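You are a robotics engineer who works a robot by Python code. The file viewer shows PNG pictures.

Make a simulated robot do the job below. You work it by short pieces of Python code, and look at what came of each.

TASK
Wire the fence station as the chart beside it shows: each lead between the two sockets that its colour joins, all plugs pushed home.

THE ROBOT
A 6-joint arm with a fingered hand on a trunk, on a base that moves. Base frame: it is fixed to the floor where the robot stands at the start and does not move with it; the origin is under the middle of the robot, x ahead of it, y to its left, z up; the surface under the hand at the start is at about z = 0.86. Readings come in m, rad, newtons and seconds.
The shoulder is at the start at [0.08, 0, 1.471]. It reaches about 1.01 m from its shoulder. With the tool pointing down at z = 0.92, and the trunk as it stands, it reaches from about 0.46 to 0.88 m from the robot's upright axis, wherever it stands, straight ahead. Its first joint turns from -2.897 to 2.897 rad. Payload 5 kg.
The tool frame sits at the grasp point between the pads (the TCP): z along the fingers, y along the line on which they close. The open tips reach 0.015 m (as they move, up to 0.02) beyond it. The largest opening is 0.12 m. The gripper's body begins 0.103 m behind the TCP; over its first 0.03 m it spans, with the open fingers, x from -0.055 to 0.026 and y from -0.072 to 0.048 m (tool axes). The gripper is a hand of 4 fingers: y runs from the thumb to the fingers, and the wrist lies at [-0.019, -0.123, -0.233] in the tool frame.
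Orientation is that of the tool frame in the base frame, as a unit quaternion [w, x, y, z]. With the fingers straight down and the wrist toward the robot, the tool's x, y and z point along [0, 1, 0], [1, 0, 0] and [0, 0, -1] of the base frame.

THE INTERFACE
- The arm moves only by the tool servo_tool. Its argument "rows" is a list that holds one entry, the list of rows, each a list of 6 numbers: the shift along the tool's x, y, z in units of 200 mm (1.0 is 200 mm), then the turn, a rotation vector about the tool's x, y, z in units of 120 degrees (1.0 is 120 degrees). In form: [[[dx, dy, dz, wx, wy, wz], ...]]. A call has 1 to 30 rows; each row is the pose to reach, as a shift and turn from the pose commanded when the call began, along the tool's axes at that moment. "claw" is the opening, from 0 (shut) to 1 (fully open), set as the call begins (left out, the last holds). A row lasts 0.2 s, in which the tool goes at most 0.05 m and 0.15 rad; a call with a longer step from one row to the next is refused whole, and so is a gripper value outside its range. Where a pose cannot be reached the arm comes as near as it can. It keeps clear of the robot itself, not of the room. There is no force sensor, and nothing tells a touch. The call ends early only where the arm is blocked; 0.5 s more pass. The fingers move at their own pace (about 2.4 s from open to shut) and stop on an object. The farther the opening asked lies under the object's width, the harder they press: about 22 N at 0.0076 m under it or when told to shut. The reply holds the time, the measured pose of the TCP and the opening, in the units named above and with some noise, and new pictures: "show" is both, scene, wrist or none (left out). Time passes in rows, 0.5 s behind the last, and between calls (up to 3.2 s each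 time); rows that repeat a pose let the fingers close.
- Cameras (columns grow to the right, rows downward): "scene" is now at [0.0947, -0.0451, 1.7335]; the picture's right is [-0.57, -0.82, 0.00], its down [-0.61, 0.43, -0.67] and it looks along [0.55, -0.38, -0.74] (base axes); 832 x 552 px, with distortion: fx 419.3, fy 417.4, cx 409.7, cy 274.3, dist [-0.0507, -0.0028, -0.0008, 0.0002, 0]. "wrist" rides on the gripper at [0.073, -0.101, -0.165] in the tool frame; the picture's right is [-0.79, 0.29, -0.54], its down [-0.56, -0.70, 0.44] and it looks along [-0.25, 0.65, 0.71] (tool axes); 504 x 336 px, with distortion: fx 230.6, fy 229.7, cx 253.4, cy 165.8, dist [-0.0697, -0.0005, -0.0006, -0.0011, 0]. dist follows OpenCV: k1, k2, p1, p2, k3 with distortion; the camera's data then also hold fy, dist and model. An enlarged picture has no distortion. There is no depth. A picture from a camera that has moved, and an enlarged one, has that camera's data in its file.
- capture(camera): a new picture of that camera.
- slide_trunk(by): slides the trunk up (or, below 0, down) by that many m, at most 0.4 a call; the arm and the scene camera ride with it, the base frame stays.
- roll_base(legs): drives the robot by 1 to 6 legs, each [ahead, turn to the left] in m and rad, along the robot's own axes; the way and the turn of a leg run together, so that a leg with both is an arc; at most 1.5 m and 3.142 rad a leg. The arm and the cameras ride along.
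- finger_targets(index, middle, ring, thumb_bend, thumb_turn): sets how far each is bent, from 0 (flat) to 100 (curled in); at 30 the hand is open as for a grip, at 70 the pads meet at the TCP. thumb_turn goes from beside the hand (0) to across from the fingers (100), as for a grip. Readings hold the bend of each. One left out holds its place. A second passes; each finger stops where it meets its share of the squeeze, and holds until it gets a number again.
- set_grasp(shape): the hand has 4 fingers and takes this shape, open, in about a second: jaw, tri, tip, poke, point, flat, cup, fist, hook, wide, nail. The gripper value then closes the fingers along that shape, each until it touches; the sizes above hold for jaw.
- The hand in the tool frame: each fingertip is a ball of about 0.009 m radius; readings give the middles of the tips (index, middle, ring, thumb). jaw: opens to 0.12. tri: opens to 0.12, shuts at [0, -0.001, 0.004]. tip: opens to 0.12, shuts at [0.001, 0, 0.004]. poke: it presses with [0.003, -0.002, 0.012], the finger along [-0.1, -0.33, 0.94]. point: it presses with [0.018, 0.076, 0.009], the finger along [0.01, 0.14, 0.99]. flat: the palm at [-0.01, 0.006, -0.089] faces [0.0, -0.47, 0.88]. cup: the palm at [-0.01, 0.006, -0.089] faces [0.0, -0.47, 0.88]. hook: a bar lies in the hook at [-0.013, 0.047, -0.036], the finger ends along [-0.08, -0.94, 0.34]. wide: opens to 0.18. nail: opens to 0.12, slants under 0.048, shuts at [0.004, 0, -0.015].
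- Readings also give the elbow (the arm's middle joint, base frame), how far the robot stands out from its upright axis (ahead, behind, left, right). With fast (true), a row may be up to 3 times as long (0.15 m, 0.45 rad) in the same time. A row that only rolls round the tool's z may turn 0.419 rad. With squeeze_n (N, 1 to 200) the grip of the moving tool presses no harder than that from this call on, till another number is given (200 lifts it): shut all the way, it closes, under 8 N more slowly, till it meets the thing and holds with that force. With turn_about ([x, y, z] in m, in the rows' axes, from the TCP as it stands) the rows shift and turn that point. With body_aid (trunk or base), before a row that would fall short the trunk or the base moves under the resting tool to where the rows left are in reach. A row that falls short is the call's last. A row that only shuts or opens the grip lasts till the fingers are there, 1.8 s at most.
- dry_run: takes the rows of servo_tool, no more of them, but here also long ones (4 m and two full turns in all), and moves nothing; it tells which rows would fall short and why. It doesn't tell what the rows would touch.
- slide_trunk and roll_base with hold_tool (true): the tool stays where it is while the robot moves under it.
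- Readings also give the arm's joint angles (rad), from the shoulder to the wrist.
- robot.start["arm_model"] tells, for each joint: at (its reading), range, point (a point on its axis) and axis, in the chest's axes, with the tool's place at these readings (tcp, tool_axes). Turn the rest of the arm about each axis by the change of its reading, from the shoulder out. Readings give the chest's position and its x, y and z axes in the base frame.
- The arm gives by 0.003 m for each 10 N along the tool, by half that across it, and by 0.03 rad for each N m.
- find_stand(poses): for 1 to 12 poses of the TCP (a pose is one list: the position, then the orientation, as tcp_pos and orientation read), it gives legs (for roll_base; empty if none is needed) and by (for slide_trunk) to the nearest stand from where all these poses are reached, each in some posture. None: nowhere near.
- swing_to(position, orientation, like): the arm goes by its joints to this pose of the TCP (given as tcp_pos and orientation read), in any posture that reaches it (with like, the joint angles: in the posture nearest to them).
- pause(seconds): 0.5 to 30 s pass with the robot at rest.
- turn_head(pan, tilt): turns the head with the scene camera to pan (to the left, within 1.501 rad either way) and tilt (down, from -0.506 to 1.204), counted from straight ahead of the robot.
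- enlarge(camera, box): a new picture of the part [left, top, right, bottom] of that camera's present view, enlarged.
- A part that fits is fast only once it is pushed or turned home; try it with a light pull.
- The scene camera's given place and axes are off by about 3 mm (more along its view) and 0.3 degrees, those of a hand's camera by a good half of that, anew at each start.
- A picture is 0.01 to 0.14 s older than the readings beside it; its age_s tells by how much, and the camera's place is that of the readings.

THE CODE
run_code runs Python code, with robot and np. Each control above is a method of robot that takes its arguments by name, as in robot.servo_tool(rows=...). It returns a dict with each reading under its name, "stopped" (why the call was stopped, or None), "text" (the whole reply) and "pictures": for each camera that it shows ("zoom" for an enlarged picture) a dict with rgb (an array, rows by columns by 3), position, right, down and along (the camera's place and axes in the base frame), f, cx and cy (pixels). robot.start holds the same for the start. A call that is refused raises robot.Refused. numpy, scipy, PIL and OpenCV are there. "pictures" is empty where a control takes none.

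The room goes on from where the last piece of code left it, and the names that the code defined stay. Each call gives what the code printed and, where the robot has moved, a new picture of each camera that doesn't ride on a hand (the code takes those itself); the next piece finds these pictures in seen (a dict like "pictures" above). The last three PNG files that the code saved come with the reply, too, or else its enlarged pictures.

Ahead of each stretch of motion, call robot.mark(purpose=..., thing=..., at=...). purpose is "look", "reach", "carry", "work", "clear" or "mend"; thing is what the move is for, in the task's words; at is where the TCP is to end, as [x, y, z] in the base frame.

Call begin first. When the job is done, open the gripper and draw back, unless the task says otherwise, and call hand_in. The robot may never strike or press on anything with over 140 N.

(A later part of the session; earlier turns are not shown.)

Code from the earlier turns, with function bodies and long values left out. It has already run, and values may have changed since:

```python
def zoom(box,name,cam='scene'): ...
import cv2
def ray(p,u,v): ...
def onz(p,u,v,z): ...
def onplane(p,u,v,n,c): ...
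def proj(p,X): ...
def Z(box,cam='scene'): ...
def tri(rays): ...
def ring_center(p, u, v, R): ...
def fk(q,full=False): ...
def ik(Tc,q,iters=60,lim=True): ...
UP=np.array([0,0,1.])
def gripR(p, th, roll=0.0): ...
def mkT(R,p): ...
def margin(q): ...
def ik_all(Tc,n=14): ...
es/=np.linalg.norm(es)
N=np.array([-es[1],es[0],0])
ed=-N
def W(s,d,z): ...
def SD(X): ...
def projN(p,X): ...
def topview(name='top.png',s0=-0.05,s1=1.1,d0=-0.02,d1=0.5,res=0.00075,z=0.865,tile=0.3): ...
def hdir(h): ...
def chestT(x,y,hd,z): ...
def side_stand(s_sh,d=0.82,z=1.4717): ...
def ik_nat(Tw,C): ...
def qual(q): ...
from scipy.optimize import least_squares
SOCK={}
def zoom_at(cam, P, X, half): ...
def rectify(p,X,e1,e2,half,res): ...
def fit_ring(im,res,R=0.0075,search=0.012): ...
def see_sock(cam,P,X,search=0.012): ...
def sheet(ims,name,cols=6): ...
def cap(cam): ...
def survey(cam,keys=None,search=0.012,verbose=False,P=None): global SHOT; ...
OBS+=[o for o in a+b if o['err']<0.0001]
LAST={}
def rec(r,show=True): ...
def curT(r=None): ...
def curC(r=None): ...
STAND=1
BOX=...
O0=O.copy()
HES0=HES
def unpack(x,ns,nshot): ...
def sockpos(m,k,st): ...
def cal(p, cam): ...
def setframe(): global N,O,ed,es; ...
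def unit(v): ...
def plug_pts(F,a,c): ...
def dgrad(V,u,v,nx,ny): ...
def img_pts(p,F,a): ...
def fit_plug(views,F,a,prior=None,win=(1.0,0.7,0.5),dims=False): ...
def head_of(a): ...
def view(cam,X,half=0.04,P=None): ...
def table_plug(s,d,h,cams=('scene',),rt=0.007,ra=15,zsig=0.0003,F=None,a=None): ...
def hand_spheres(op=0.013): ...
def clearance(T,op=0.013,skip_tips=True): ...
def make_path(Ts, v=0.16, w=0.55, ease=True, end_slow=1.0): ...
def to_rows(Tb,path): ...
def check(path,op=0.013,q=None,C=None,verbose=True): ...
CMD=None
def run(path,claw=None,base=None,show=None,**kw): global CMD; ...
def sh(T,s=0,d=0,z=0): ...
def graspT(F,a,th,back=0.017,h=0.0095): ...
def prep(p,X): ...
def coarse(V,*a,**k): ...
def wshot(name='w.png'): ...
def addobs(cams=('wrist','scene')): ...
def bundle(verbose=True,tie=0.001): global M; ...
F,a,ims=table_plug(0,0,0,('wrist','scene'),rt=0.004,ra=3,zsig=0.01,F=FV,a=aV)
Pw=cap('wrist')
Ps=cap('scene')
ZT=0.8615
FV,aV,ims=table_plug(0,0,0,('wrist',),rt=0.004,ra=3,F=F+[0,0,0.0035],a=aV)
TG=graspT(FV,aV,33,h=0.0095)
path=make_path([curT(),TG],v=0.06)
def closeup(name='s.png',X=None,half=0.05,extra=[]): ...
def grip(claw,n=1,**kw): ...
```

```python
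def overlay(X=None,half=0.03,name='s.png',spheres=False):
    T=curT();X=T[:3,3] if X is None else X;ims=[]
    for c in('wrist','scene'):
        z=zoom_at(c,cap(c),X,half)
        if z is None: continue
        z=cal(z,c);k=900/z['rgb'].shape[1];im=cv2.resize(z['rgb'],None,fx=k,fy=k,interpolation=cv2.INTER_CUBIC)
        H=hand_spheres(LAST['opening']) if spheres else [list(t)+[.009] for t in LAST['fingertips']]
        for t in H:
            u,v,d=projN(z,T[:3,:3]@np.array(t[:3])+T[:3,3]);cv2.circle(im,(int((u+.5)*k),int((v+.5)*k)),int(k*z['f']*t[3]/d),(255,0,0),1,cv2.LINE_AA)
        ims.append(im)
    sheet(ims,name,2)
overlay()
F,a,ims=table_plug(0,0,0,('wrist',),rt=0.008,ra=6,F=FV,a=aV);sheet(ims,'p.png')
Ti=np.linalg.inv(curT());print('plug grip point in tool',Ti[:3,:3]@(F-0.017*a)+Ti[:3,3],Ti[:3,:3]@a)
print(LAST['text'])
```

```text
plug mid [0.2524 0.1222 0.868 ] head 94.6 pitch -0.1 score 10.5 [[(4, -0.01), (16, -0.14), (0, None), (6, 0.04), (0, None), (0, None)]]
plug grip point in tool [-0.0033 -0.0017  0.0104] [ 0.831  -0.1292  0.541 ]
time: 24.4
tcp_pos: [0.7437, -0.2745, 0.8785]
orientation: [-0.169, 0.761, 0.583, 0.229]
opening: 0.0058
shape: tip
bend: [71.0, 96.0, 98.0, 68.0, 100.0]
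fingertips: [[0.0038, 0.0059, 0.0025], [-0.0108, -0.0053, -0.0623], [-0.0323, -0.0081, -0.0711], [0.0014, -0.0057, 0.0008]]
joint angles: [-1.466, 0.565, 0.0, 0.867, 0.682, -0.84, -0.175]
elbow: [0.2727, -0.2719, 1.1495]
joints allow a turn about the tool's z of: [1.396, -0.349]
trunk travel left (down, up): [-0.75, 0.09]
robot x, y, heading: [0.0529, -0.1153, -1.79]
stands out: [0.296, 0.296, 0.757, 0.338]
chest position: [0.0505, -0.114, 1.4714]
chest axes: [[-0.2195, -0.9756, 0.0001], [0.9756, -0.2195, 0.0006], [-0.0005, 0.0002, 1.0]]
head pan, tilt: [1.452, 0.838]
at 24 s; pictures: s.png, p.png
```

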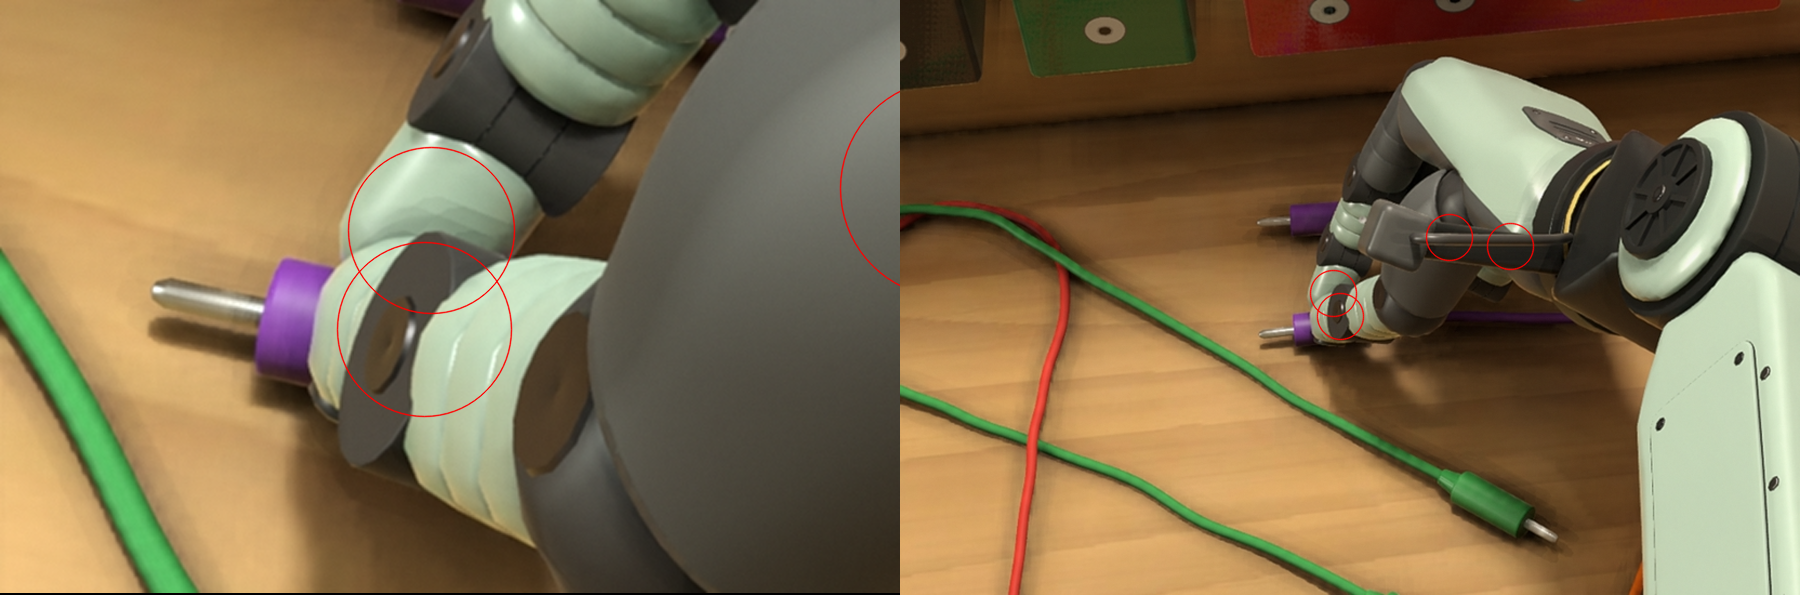

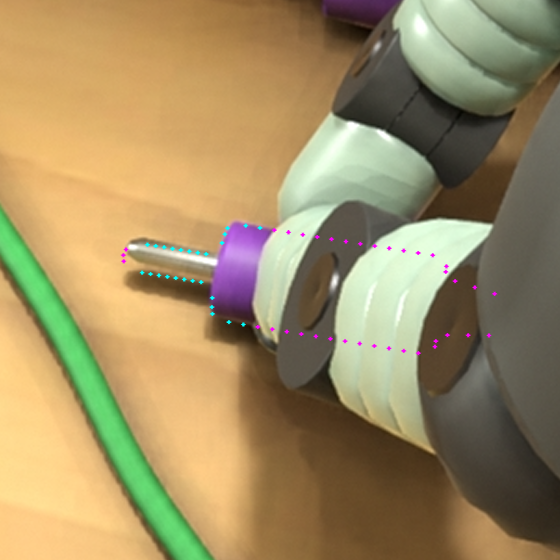

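```python
robot.mark(purpose='mend',thing='near plug of the purple lead (grip again, lightly)',at=TG[:3,3].tolist())
r=grip(0.2)
T2=sh(TG,z=-0.003)
r=run([sh(TG,z=-0.0015),T2],base=CMD)
closeup('a.png',half=0.03)
r=grip(0.0,squeeze_n=5);closeup('b.png',half=0.03)
```

```text
t 25.5 stop None tcp [0.2579 0.1234 0.8759] open 0.0248 q [-1.466, 0.564, 0.0, 0.866, 0.681, -0.841, -0.176]
  tips [0.0008, 0.0214, 0.0054] [0.0008, -0.0237, 0.0043] bend [61.0, 93.0, 95.0, 62.0, 100.0]
t 26.2 stop None tcp [0.2583 0.1239 0.8756] open 0.0248 q [-1.464, 0.565, 0.0, 0.859, 0.684, -0.84, -0.178]
  off cmd (s,d,z mm) [1.9 0.2 3.4] rot mrad [-3.1 -2.7 -3.3] tips [0.0008, 0.0208, 0.0057] [0.001, -0.0236, 0.0036] bend [61.0, 93.0, 95.0, 62.0, 100.0]
t 27.7 stop None tcp [0.2566 0.1239 0.8755] open 0.0066 q [-1.466, 0.564, 0.0, 0.859, 0.684, -0.838, -0.18]
  tips [0.0018, 0.0104, 0.006] [0.0016, -0.0149, 0.0033] bend [68.0, 96.0, 98.0, 67.0, 100.0]
at 28 s; pictures: scene, a.png, b.png
```

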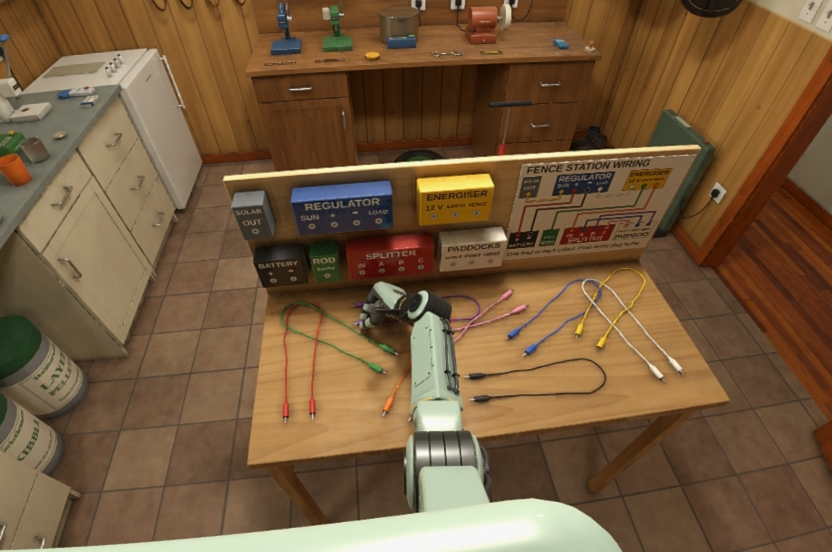

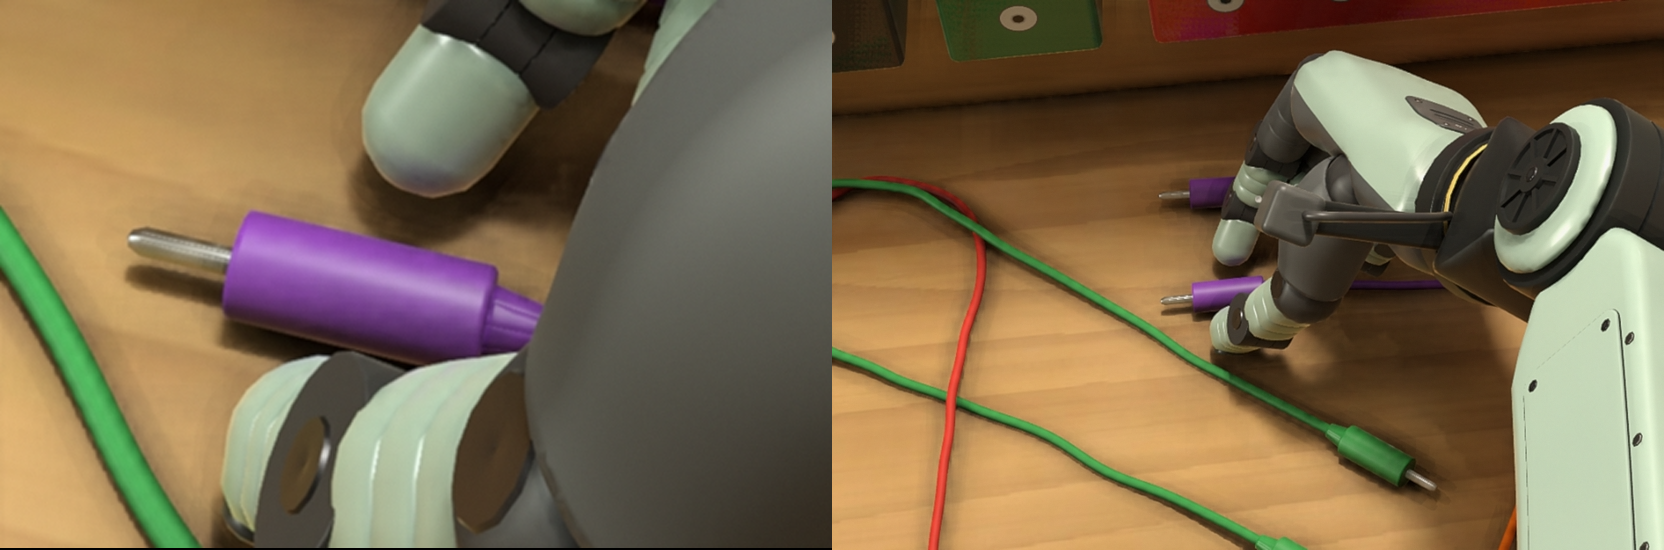

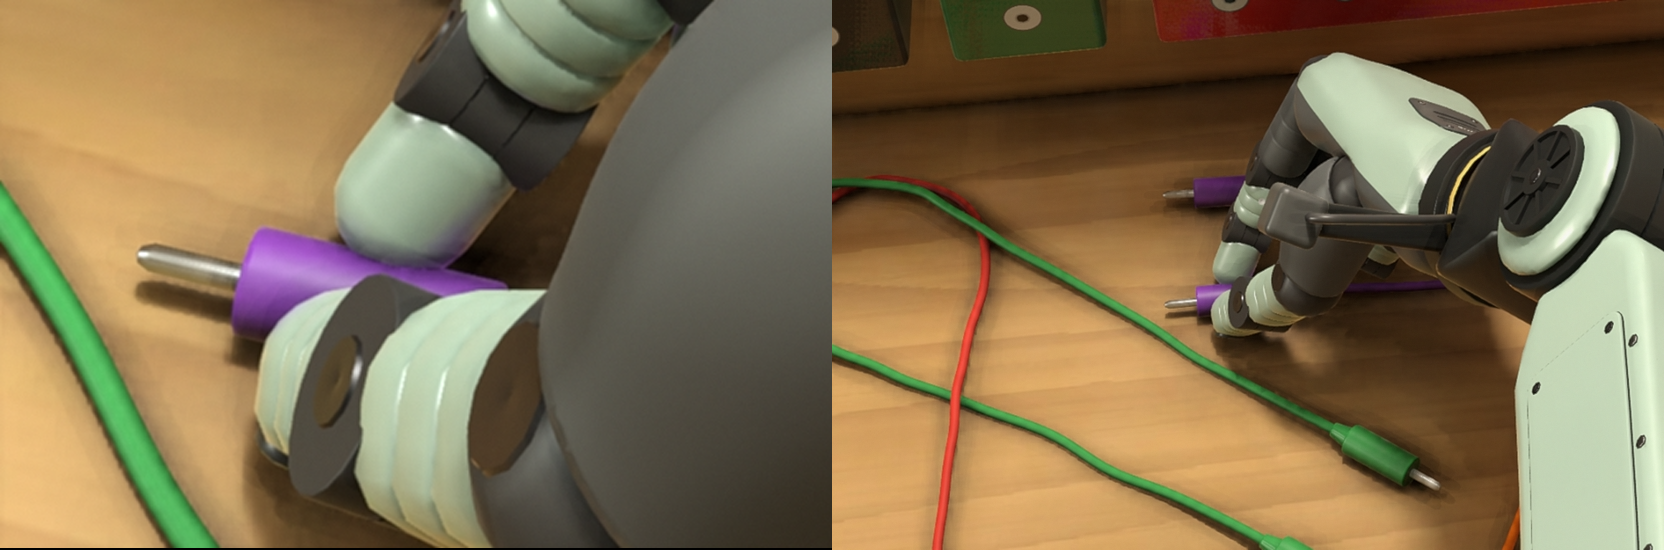

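```python
robot.mark(purpose='carry',thing='near plug of the purple lead',at=(SOCK['B']-0.02*N).tolist())
r=run([sh(T2,z=z) for z in(0.004,0.010,0.017,0.024)],base=CMD);closeup(half=0.035)
```

```text
t 29.0 stop None tcp [0.2565 0.1241 0.897 ] open 0.0001 q [-1.466, 0.543, 0.0, 0.962, 0.642, -0.899, -0.115]
  off cmd (s,d,z mm) [0.1 0.5 0.8] rot mrad [-4.3 -3.4 -4.9] tips [0.0034, 0.0062, 0.0048] [0.0002, -0.0104, 0.0042] bend [67.0, 93.0, 95.0, 70.0, 100.0]
at 29 s; pictures: scene, s.png
```

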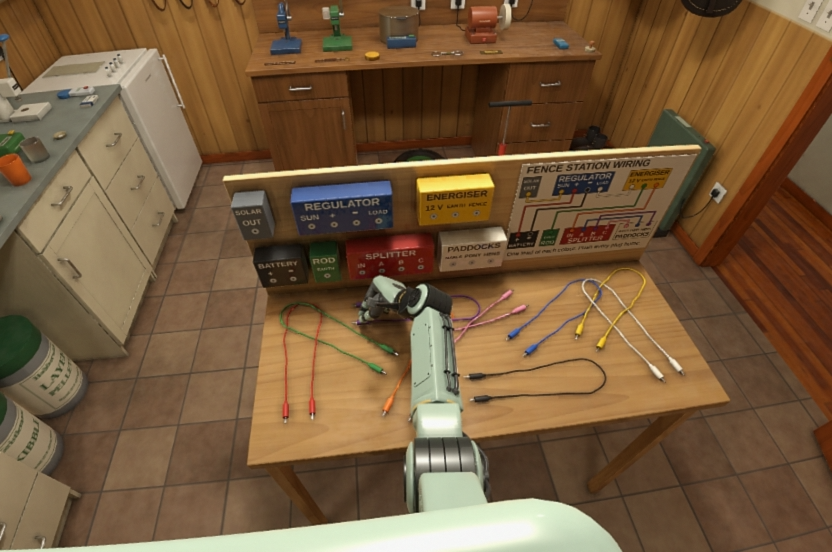

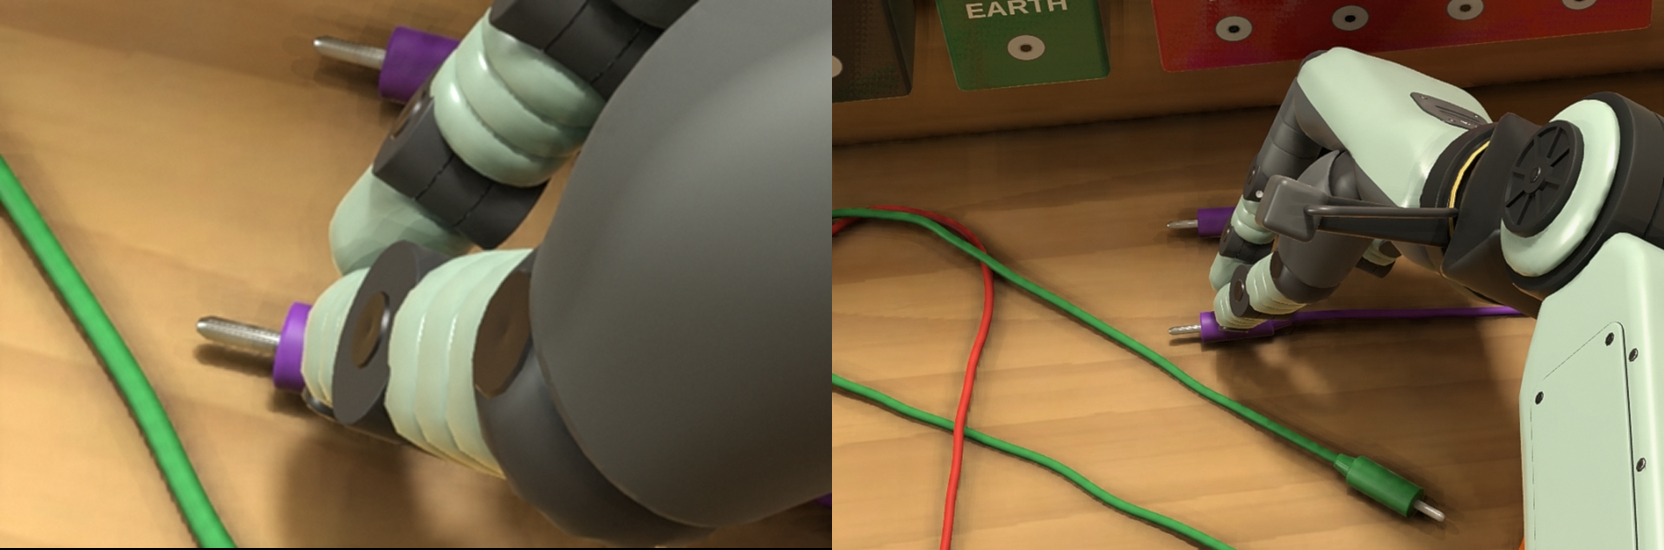

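```python
robot.mark(purpose='mend',thing='near plug of the purple lead (change to the nail pinch)',at=sh(TG,z=0.04,d=0.035)[:3,3].tolist())
r=run(make_path([curT(),sh(TG,z=0.04,d=0.035)]))
r=rec(robot.set_grasp(shape='nail'));print(r['fingertips'],r['bend'])
r=grip(0.2,squeeze_n=5);print(r['fingertips'])
overlay(half=0.05);wshot()
```

```text
t 30.3 stop None tcp [0.2577 0.1589 0.9142] open 0.0001 q [-1.457, 0.431, 0.0, 1.199, 0.599, -1.014, -0.028]
  off cmd (s,d,z mm) [ 1.3  0.3 -1. ] rot mrad [0.9 4.2 1.2] tips [0.0031, 0.0049, 0.0041] [-0.0006, -0.0087, 0.0042] bend [68.0, 96.0, 98.0, 70.0, 100.0]
t 31.2 stop None tcp [0.2568 0.1602 0.9138] open 0.1111 q [-1.457, 0.433, 0.0, 1.197, 0.599, -1.016, -0.028]
[[0.0003, 0.0621, 0.0043], [-0.0111, -0.0036, -0.0562], [-0.0328, -0.0088, -0.066], [0.0001, -0.0639, 0.0038]] [33.0, 93.0, 95.0, 33.0, 98.0]
t 33.6 stop None tcp [0.2568 0.1602 0.9137] open 0.025 q [-1.457, 0.433, 0.0, 1.197, 0.599, -1.016, -0.028]
  tips [0.0038, 0.0213, -0.0152] [0.003, -0.0233, -0.0176] bend [72.0, 93.0, 95.0, 48.0, 100.0]
[[0.0038, 0.0213, -0.0152], [-0.0111, -0.0036, -0.0562], [-0.0328, -0.0088, -0.066], [0.003, -0.0233, -0.0176]]
at 34 s; pictures: scene, s.png, w.png
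```

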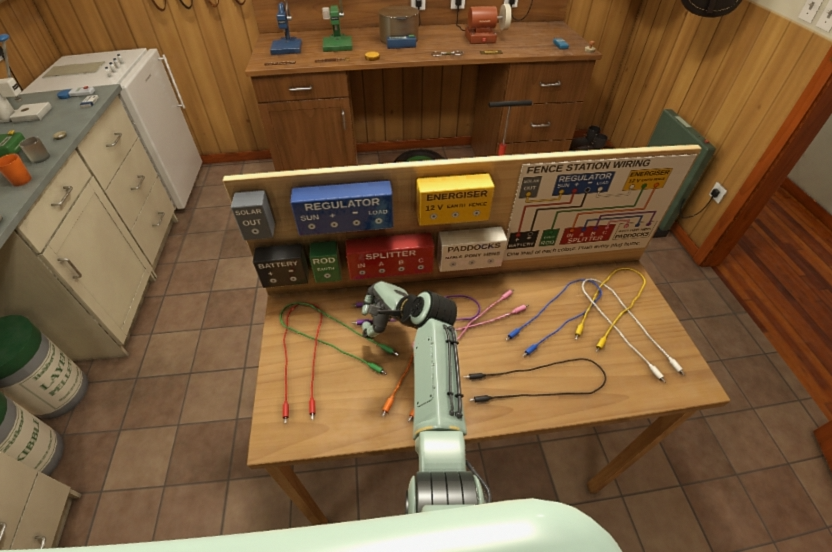

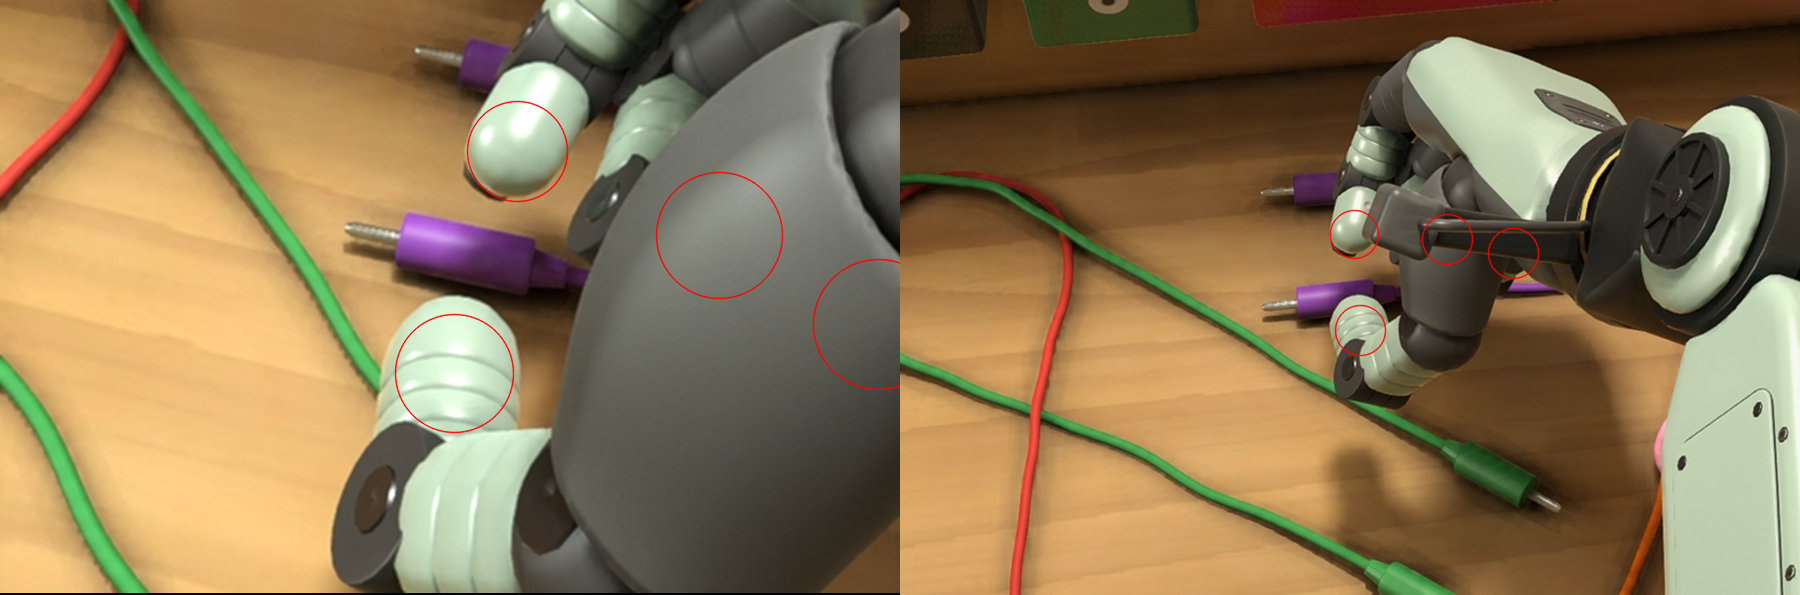

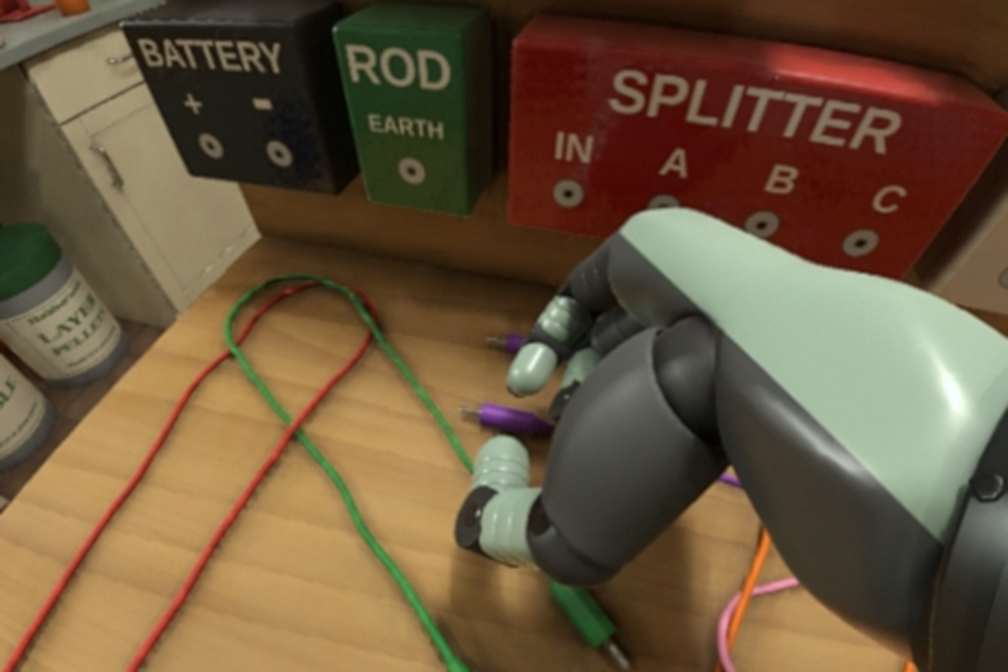

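```python
T=curT();Ti=np.linalg.inv(T)
zw=cal(zoom_at('wrist',cap('wrist'),T[:3,3],0.05),'wrist');zs=cal(zoom_at('scene',cap('scene'),T[:3,3],0.05),'scene')
def tl(p,u,v):
    k=900/p['rgb'].shape[1];o,d=ray(p,u/k-.5,v/k-.5);return Ti[:3,:3]@o+Ti[:3,3],Ti[:3,:3]@d
def atx(r,x): o,d=r;return o+d*(x-o[0])/d[0]
print('thumb IP',tri([tl(zw,375,497),tl(zs,449,367)]),atx(tl(zw,375,497),0.012))
print('mid DIP',[atx(tl(zw,603,203),x) for x in(-.004,-.002)])
print('index DIP',atx(tl(zw,522,42),0.013))
im,g=rectify(zw,T[:3,:3]@[0.003,0,-0.02]+T[:3,3],T[:3,1],T[:3,2],0.06,0.00015)
im=im.copy()
for k in range(0,len(g),67): cv2.line(im,(k,0),(k,15),(255,0,0),1);cv2.line(im,(0,k),(15,k),(255,0,0),1)
z2_=zoom_at('wrist',cap('wrist'),T[:3,:3]@[0.003,0.02,-0.016]+T[:3,3],0.02)
sheet([im,cv2.resize(z2_['rgb'],None,fx=2,fy=2,interpolation=cv2.INTER_CUBIC)],'s.png')
addobs(('wrist',));bundle()
```

```text
thumb IP (array([ 0.0142, -0.05  , -0.0295]), [np.float64(0.00013198930275325622), np.float64(0.00013198930275324142)]) [ 0.012  -0.0483 -0.025 ]
mid DIP [array([-0.004 ,  0.0065, -0.035 ]), array([-0.002 ,  0.0038, -0.0384])]
index DIP [ 0.013   0.0378 -0.0216]
wrist ['B+', 'B-', 'ROD', 'IN', 'C']
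scene [1.84, -0.53, 0.97, 1.91, -0.26, 7.7] +- [0.96, 1.19, 1.17, 1.01, 1.1, 2.0]
wrist [0.51, 0.64, -2.23, -1.41, -0.54, -2.97] +- [1.78, 0.9, 1.15, 0.74, 0.84, 1.94]
z [971.33, 1131.55] +- [1.12, 1.17]
stand [-1.24 -1.94  4.7 ] [1.77 0.8  1.57] rms mm 0.054 shots mrad 0.90
at 34 s; pictures: none, as the robot has not moved
```

View /workdir/runs/start0/s.png

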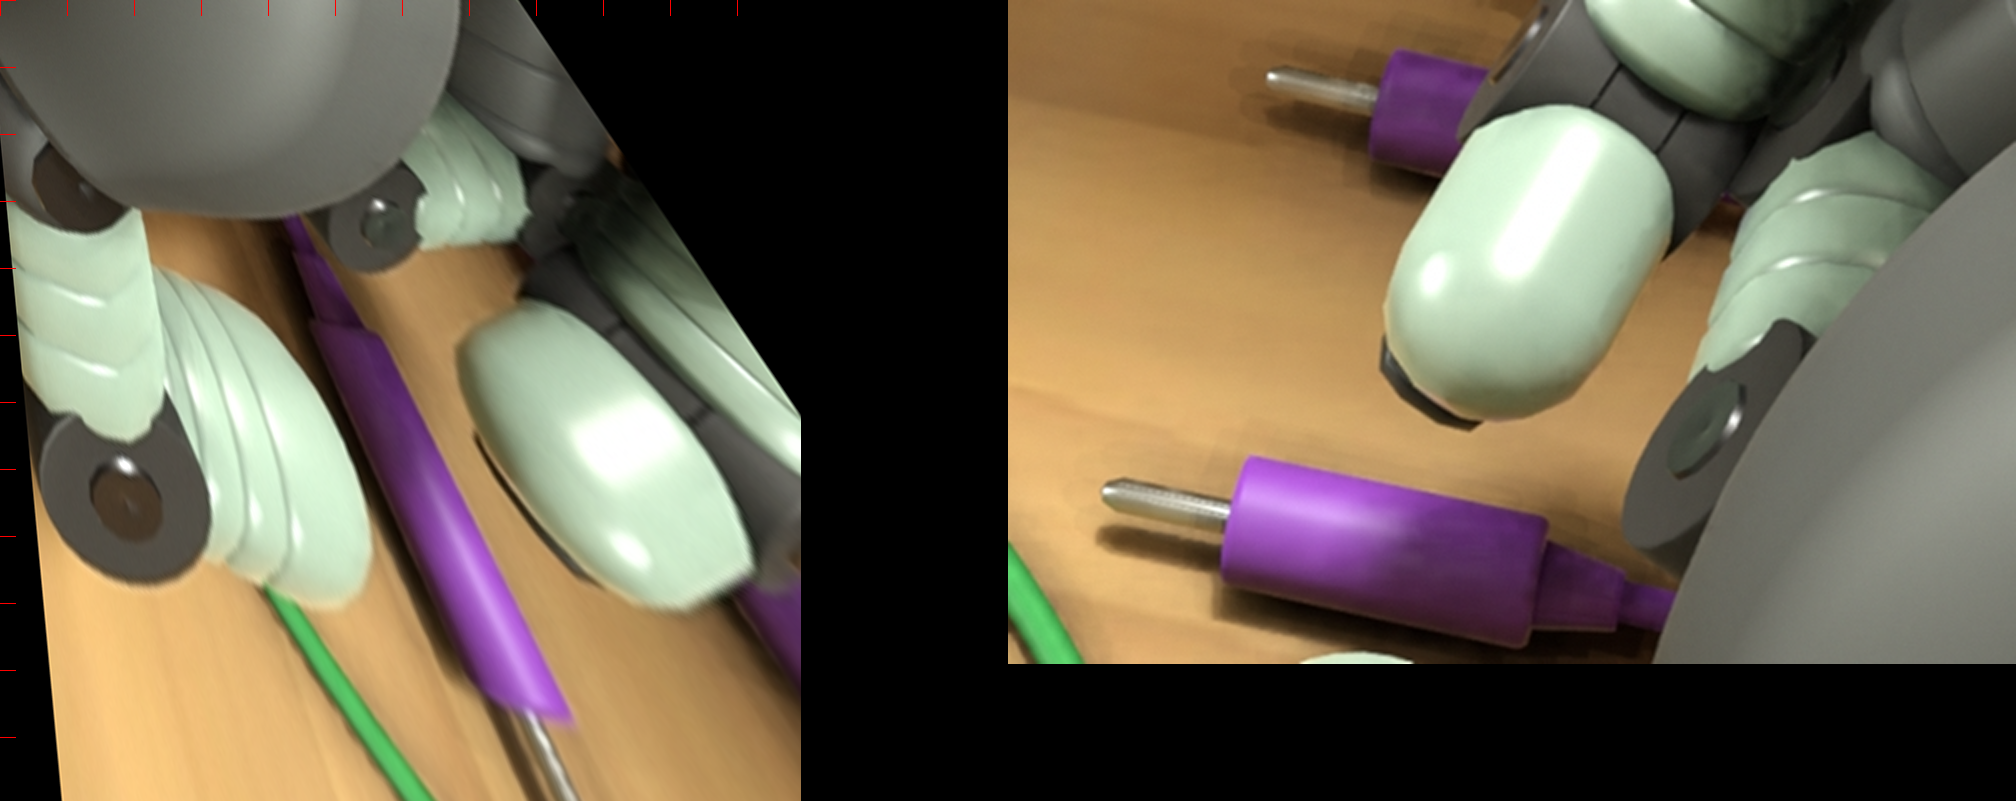

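```python
def hand_spheres(op=0.013):
    y=op/2+0.0095
    return np.array([[0.0038,y,-.0152,.009],[0.003,-y-.001,-.0176,.009],[.004,y+.017,-.0216,.010],[.008,y*.6+.042,-.046,.012],[.014,.034,-.085,.015],
     [-.012,.035,-.037,.011],[-.012,.005,-.037,.010],[-.035,.03,-.045,.011],[-.034,.0,-.047,.010],[-.042,.032,-.085,.017],[-.014,.034,-.085,.016],
     [.003,-y-.027,-.027,.0125],[.003,-y*.5-.04,-.065,.017],[0,-.048,-.11,.025],[-.015,0.003,-.115,.04],[-.017,-.04,-.135,.04],[-.019,-.08,-.18,.042],[-.019,-.123,-.233,.06],[.075,-.107,-.172,.018],[.04,-.1,-.18,.012]])
FV,aV,ims=table_plug(0,0,0,('wrist',),rt=0.006,ra=6,F=FV,a=aV)
PINCH=np.array([0.0034,-0.001,-0.0164])
TG=graspT(FV,aV,30,h=0.0085)
path=make_path([curT(),sh(TG,z=0.018),TG],v=0.07);check(path,0.025)
robot.mark(purpose='reach',thing='near plug of the purple lead',at=TG[:3,3].tolist())
r=run(path)
def tipsW():
    T=curT();return [SD(T[:3,:3]@np.array(LAST['fingertips'][i])+T[:3,3])-[0,0,ZT] for i in(0,3)]
print(tipsW());closeup('a.png',half=0.035)
```

```text
plug mid [0.2517 0.1251 0.8679] head 92.8 pitch 0.2 score 23.2 [[(24, -0.03), (16, 0.1), (3, 0.02), (5, -0.02), (4, -0.06), (0, None)]]
rows 9 ik err 0.0000 margin 0.65 elbow min 0.68 max step 0.10 q end [-1.48  0.64  0.68  0.73 -0.8  -0.35] {'table': (0.0031, 7, 8), 'board': (0.0564, 3, 5), 'box': (0.0132, 3, 4)}
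t 35.7 stop None tcp [0.2485 0.1225 0.8555] open 0.0251 q [-1.48, 0.648, 0.0, 0.67, 0.733, -0.803, -0.344]
  off cmd (s,d,z mm) [ 0.1 -1.8  1.4] rot mrad [3.3 1.4 3.8] tips [0.0038, 0.0213, -0.0152] [0.003, -0.0233, -0.0176] bend [72.0, 93.0, 95.0, 48.0, 100.0]
[array([0.2518, 0.101 , 0.009 ]), array([0.2559, 0.1454, 0.0108])]
at 36 s; pictures: scene, a.png
```

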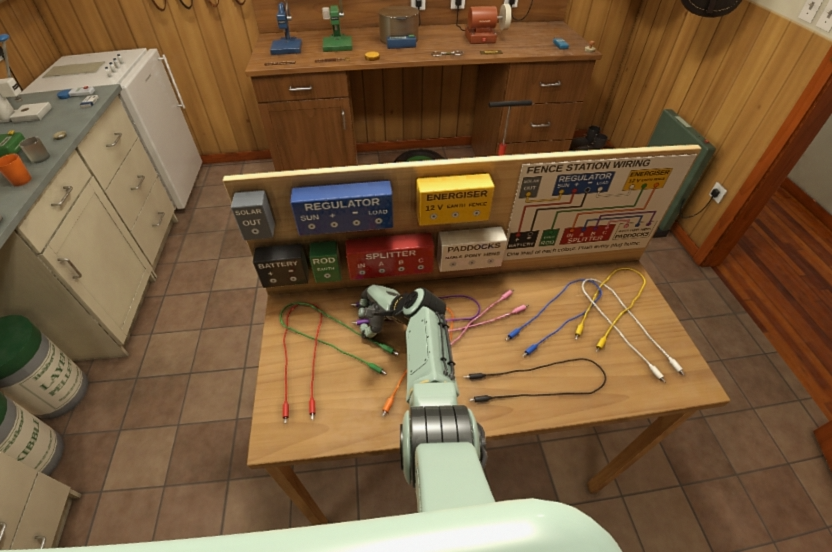

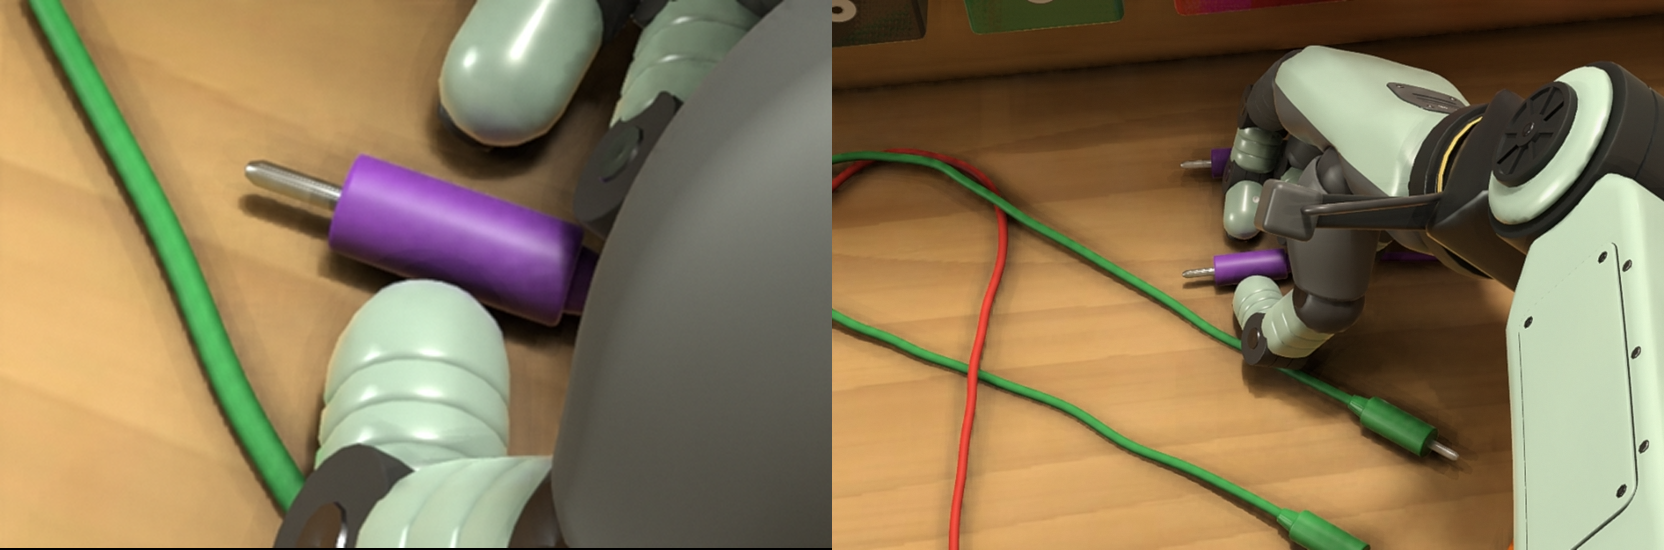

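```python
r=run([sh(TG,z=-0.0025,d=0.001)],base=CMD);print(tipsW())
r=grip(0.0,squeeze_n=5);print(tipsW());closeup('a.png',half=0.03)
robot.mark(purpose='carry',thing='near plug of the purple lead',at=(SOCK['B']-0.02*N).tolist())
Tb=CMD;r=run([sh(Tb,z=z) for z in(0.006,0.014,0.022)],base=CMD);print(tipsW());closeup('b.png',half=0.03)
```

```text
t 36.6 stop None tcp [0.2481 0.1221 0.8559] open 0.025 q [-1.48, 0.646, 0.0, 0.672, 0.733, -0.803, -0.344]
  off cmd (s,d,z mm) [-0.3 -3.2  4.3] rot mrad [1.8 0.2 3.4] tips [0.0038, 0.0214, -0.0156] [0.0035, -0.0216, -0.0166] bend [72.0, 93.0, 95.0, 48.0, 100.0]
[array([0.2516, 0.1005, 0.0097]), array([0.2544, 0.1434, 0.0106])]
t 37.5 stop None tcp [0.2483 0.1225 0.8555] open 0.0101 q [-1.478, 0.646, 0.0, 0.674, 0.731, -0.805, -0.342]
  tips [0.0051, 0.0115, -0.0148] [0.0035, -0.0169, -0.0171] bend [74.0, 93.0, 95.0, 48.0, 100.0]
[array([0.2508, 0.1108, 0.0093]), array([0.2546, 0.1391, 0.0106])]
t 38.6 stop None tcp [0.2483 0.1236 0.8749] open 0.0049 q [-1.48, 0.611, 0.0, 0.799, 0.679, -0.871, -0.264]
  off cmd (s,d,z mm) [-0.2 -1.7  1.3] rot mrad [1.8 0.2 3.4] tips [0.0048, 0.0095, -0.0141] [0.0026, -0.0175, -0.0161] bend [75.0, 98.0, 99.0, 48.0, 100.0]
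[array([0.2507, 0.114 , 0.028 ]), array([0.2549, 0.1408, 0.0287])]
at 39 s; pictures: scene, a.png, b.png
```

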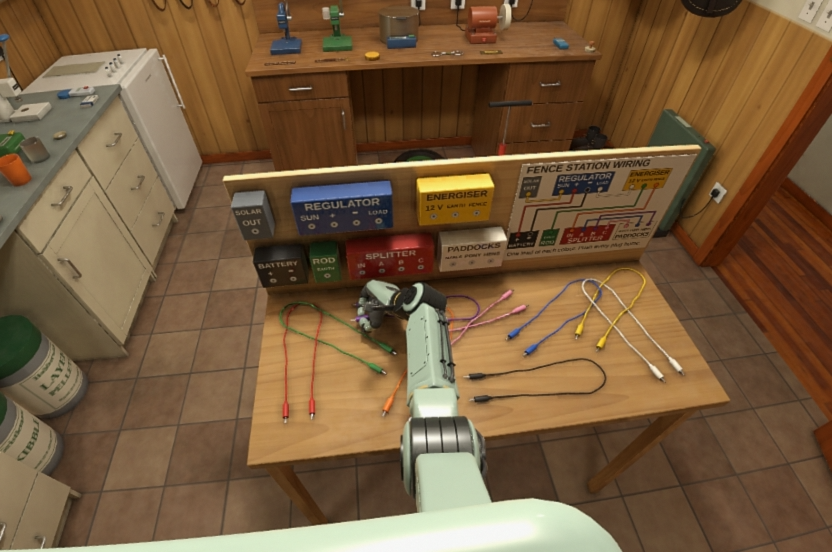

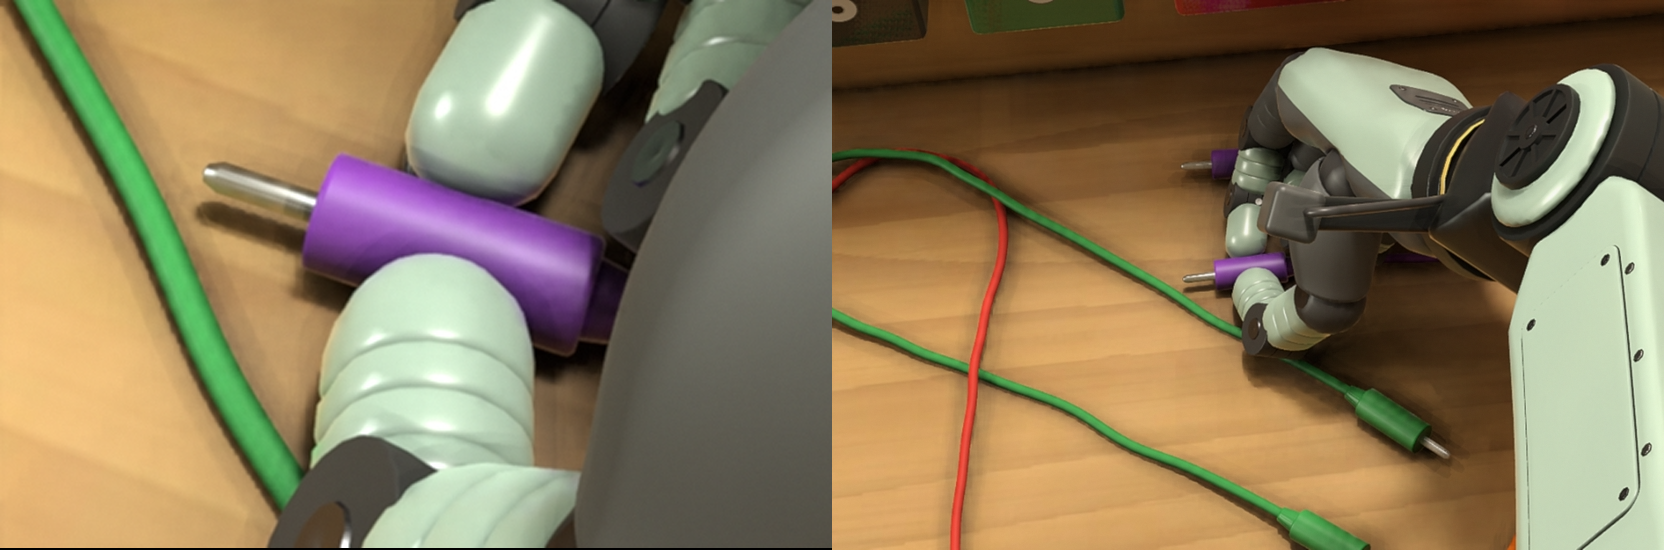

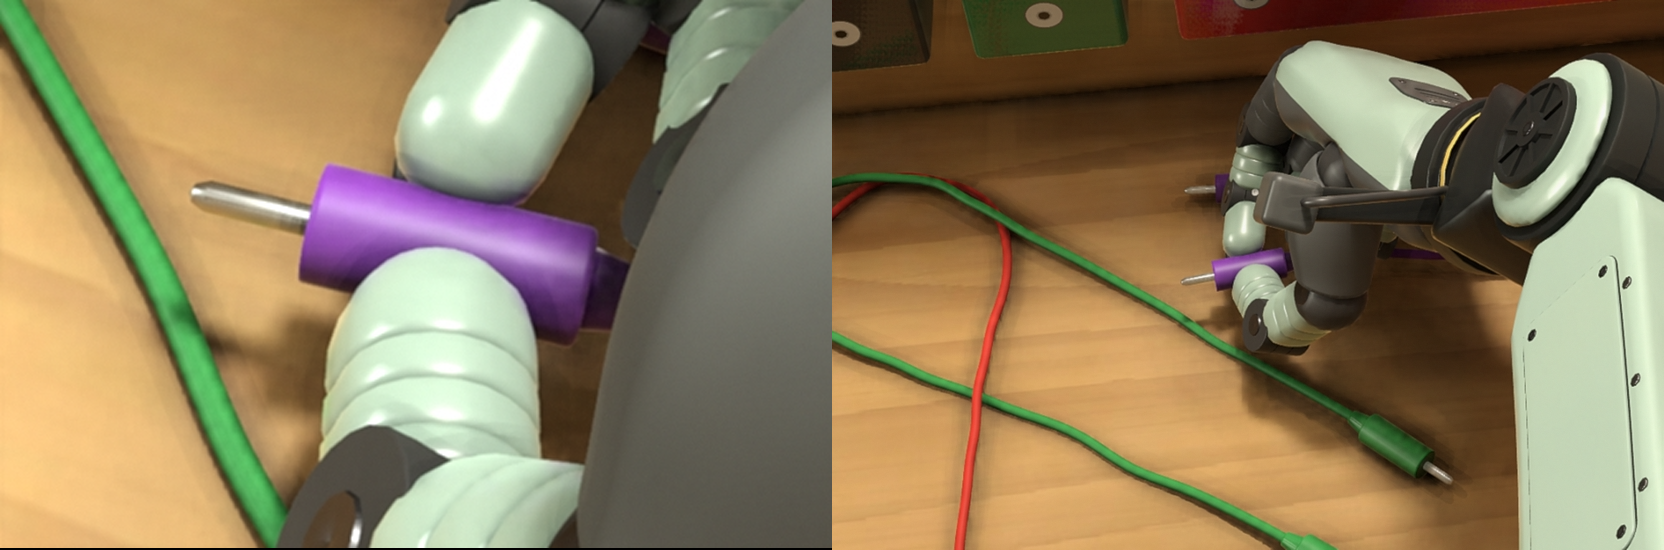

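```python
def pinch_now():
    t=np.array(LAST['fingertips']);return (t[0]+t[3])/2,unit(t[0]-t[3]),np.linalg.norm(t[0]-t[3])
HELD={}
def held(cams=('wrist','scene'),th=None,rt=0.005,ra=21,back=0.017,yprior=0.001,verbose=True):
    T=curT();R=T[:3,:3];c,y,w=pinch_now();cw=R@c+T[:3,3];yw=R@y
    if th is not None:
        at=np.array([np.cos(np.radians(th)),0,np.sin(np.radians(th))]);at=unit(at-y*(at@y));Ft=c+back*at+0.002*np.cross(at,y)*np.sign(at[0])
    else: Ft,at=HELD['F'],HELD['a']
    F=R@Ft+T[:3,3];a=R@at
    Vs=[v for v in(view(k,F-0.008*a,0.035) for k in cams) if v is not None]
    def mk(V):
        def mask(u,v,L):
            ok=np.ones(len(u),bool)
            for i,rad in((3,.0115),(0,.0085)):
                uu,vv,z=projN(V['p'],R@np.array(LAST['fingertips'][i])+T[:3,3]);ok&=np.hypot(u-uu,v-vv)>V['p']['f']*rad/z
            return ok
        return mask
    for V in Vs: V['mask']=mk(V)
    sc,F,a=coarse(Vs[0],F,a,yw,rt,ra)
    pr=lambda F,a:[((F-back*a-cw)@yw)/yprior,(a@yw)/0.07]
    F,a,ims,info=fit_plug(Vs[:1],F,a,pr)
    if len(Vs)>1:
        if verbose: print(' first view only: F',np.round(R.T@(F-T[:3,3])*1e3,1),'a',np.round(R.T@a,3))
        F,a,ims,info=fit_plug(Vs,F,a,lambda F,a:np.array(pr(F,a))*0.5,win=(1.4,1.0,0.7,0.5))
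    HELD.update(F=R.T@(F-T[:3,3]),a=R.T@a);at=HELD['a'];off=HELD['F']-c
    if verbose: print(' held F',np.round(HELD['F']*1e3,1),'a',np.round(at,3),'theta %.1f'%np.degrees(np.arctan2(at[2],at[0])),'front of pinch %.1f'%(off@at*1e3),'off axis',np.round((off-at*(off@at))*1e3,1),'a.y %.3f'%(at@y),'tips %.1f'%(w*1e3),info)
    return F,a,ims
F,a,ims=held(th=28);sheet(ims,'s.png')
```

```text
first view only: F [16.2 -4.8 -4.1] a [ 0.859 -0.062  0.507]
 held F [16.7 -5.5 -5.2] a [ 0.87  -0.072  0.488] theta 29.3 front of pinch 16.3 off axis [-1.1 -0.3  2. ] a.y 0.035 tips 27.2 [[(12, -0.12), (13, -0.15), (2, 0.23), (6, -0.01), (4, 0.03), (3, -0.08)], [(0, None), (8, 0.1), (0, None), (5, 0.13), (1, -0.08), (0, None)]]
at 39 s; pictures: s.png
```

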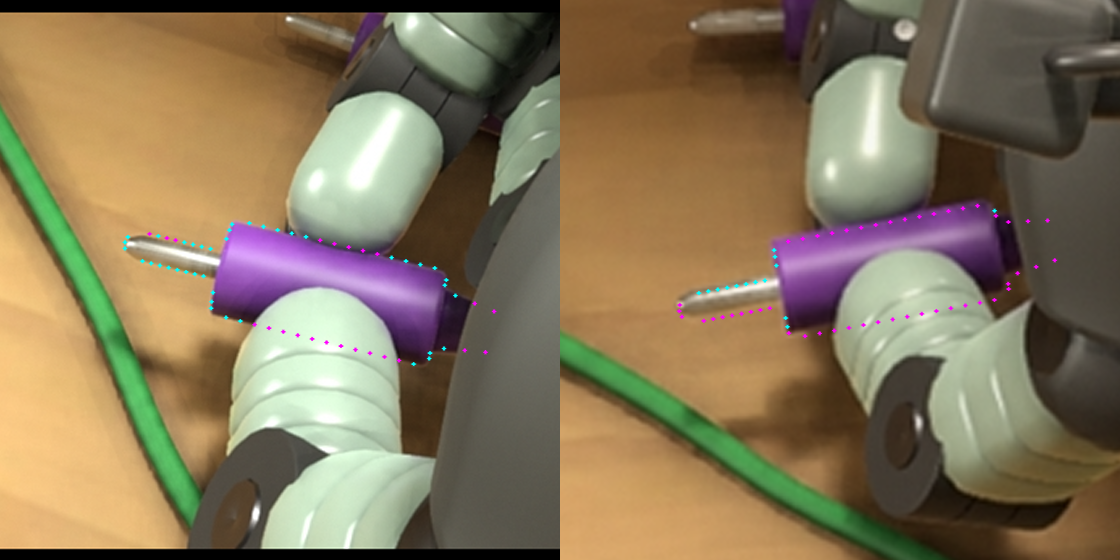

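```python
r=grip(0.0,n=2,squeeze_n=10)
F,a,ims=held(('wrist',),rt=0.004,ra=9);sheet(ims,'s.png')
```

```text
t 39.3 stop None tcp [0.2483 0.1234 0.8748] open 0.0046 q [-1.48, 0.613, 0.0, 0.796, 0.681, -0.871, -0.265]
  tips [0.0048, 0.0095, -0.0141] [0.0037, -0.0159, -0.0171] bend [75.0, 98.0, 100.0, 48.0, 100.0]
 held F [16.5 -5.  -4. ] a [ 0.86  -0.077  0.504] theta 30.3 front of pinch 16.5 off axis [-2.  -0.6  3.3] a.y 0.020 tips 25.6 [[(11, -0.06), (15, -0.19), (2, 0.25), (6, -0.0), (4, 0.03), (3, 0.12)]]
at 39 s; pictures: scene, s.png
```

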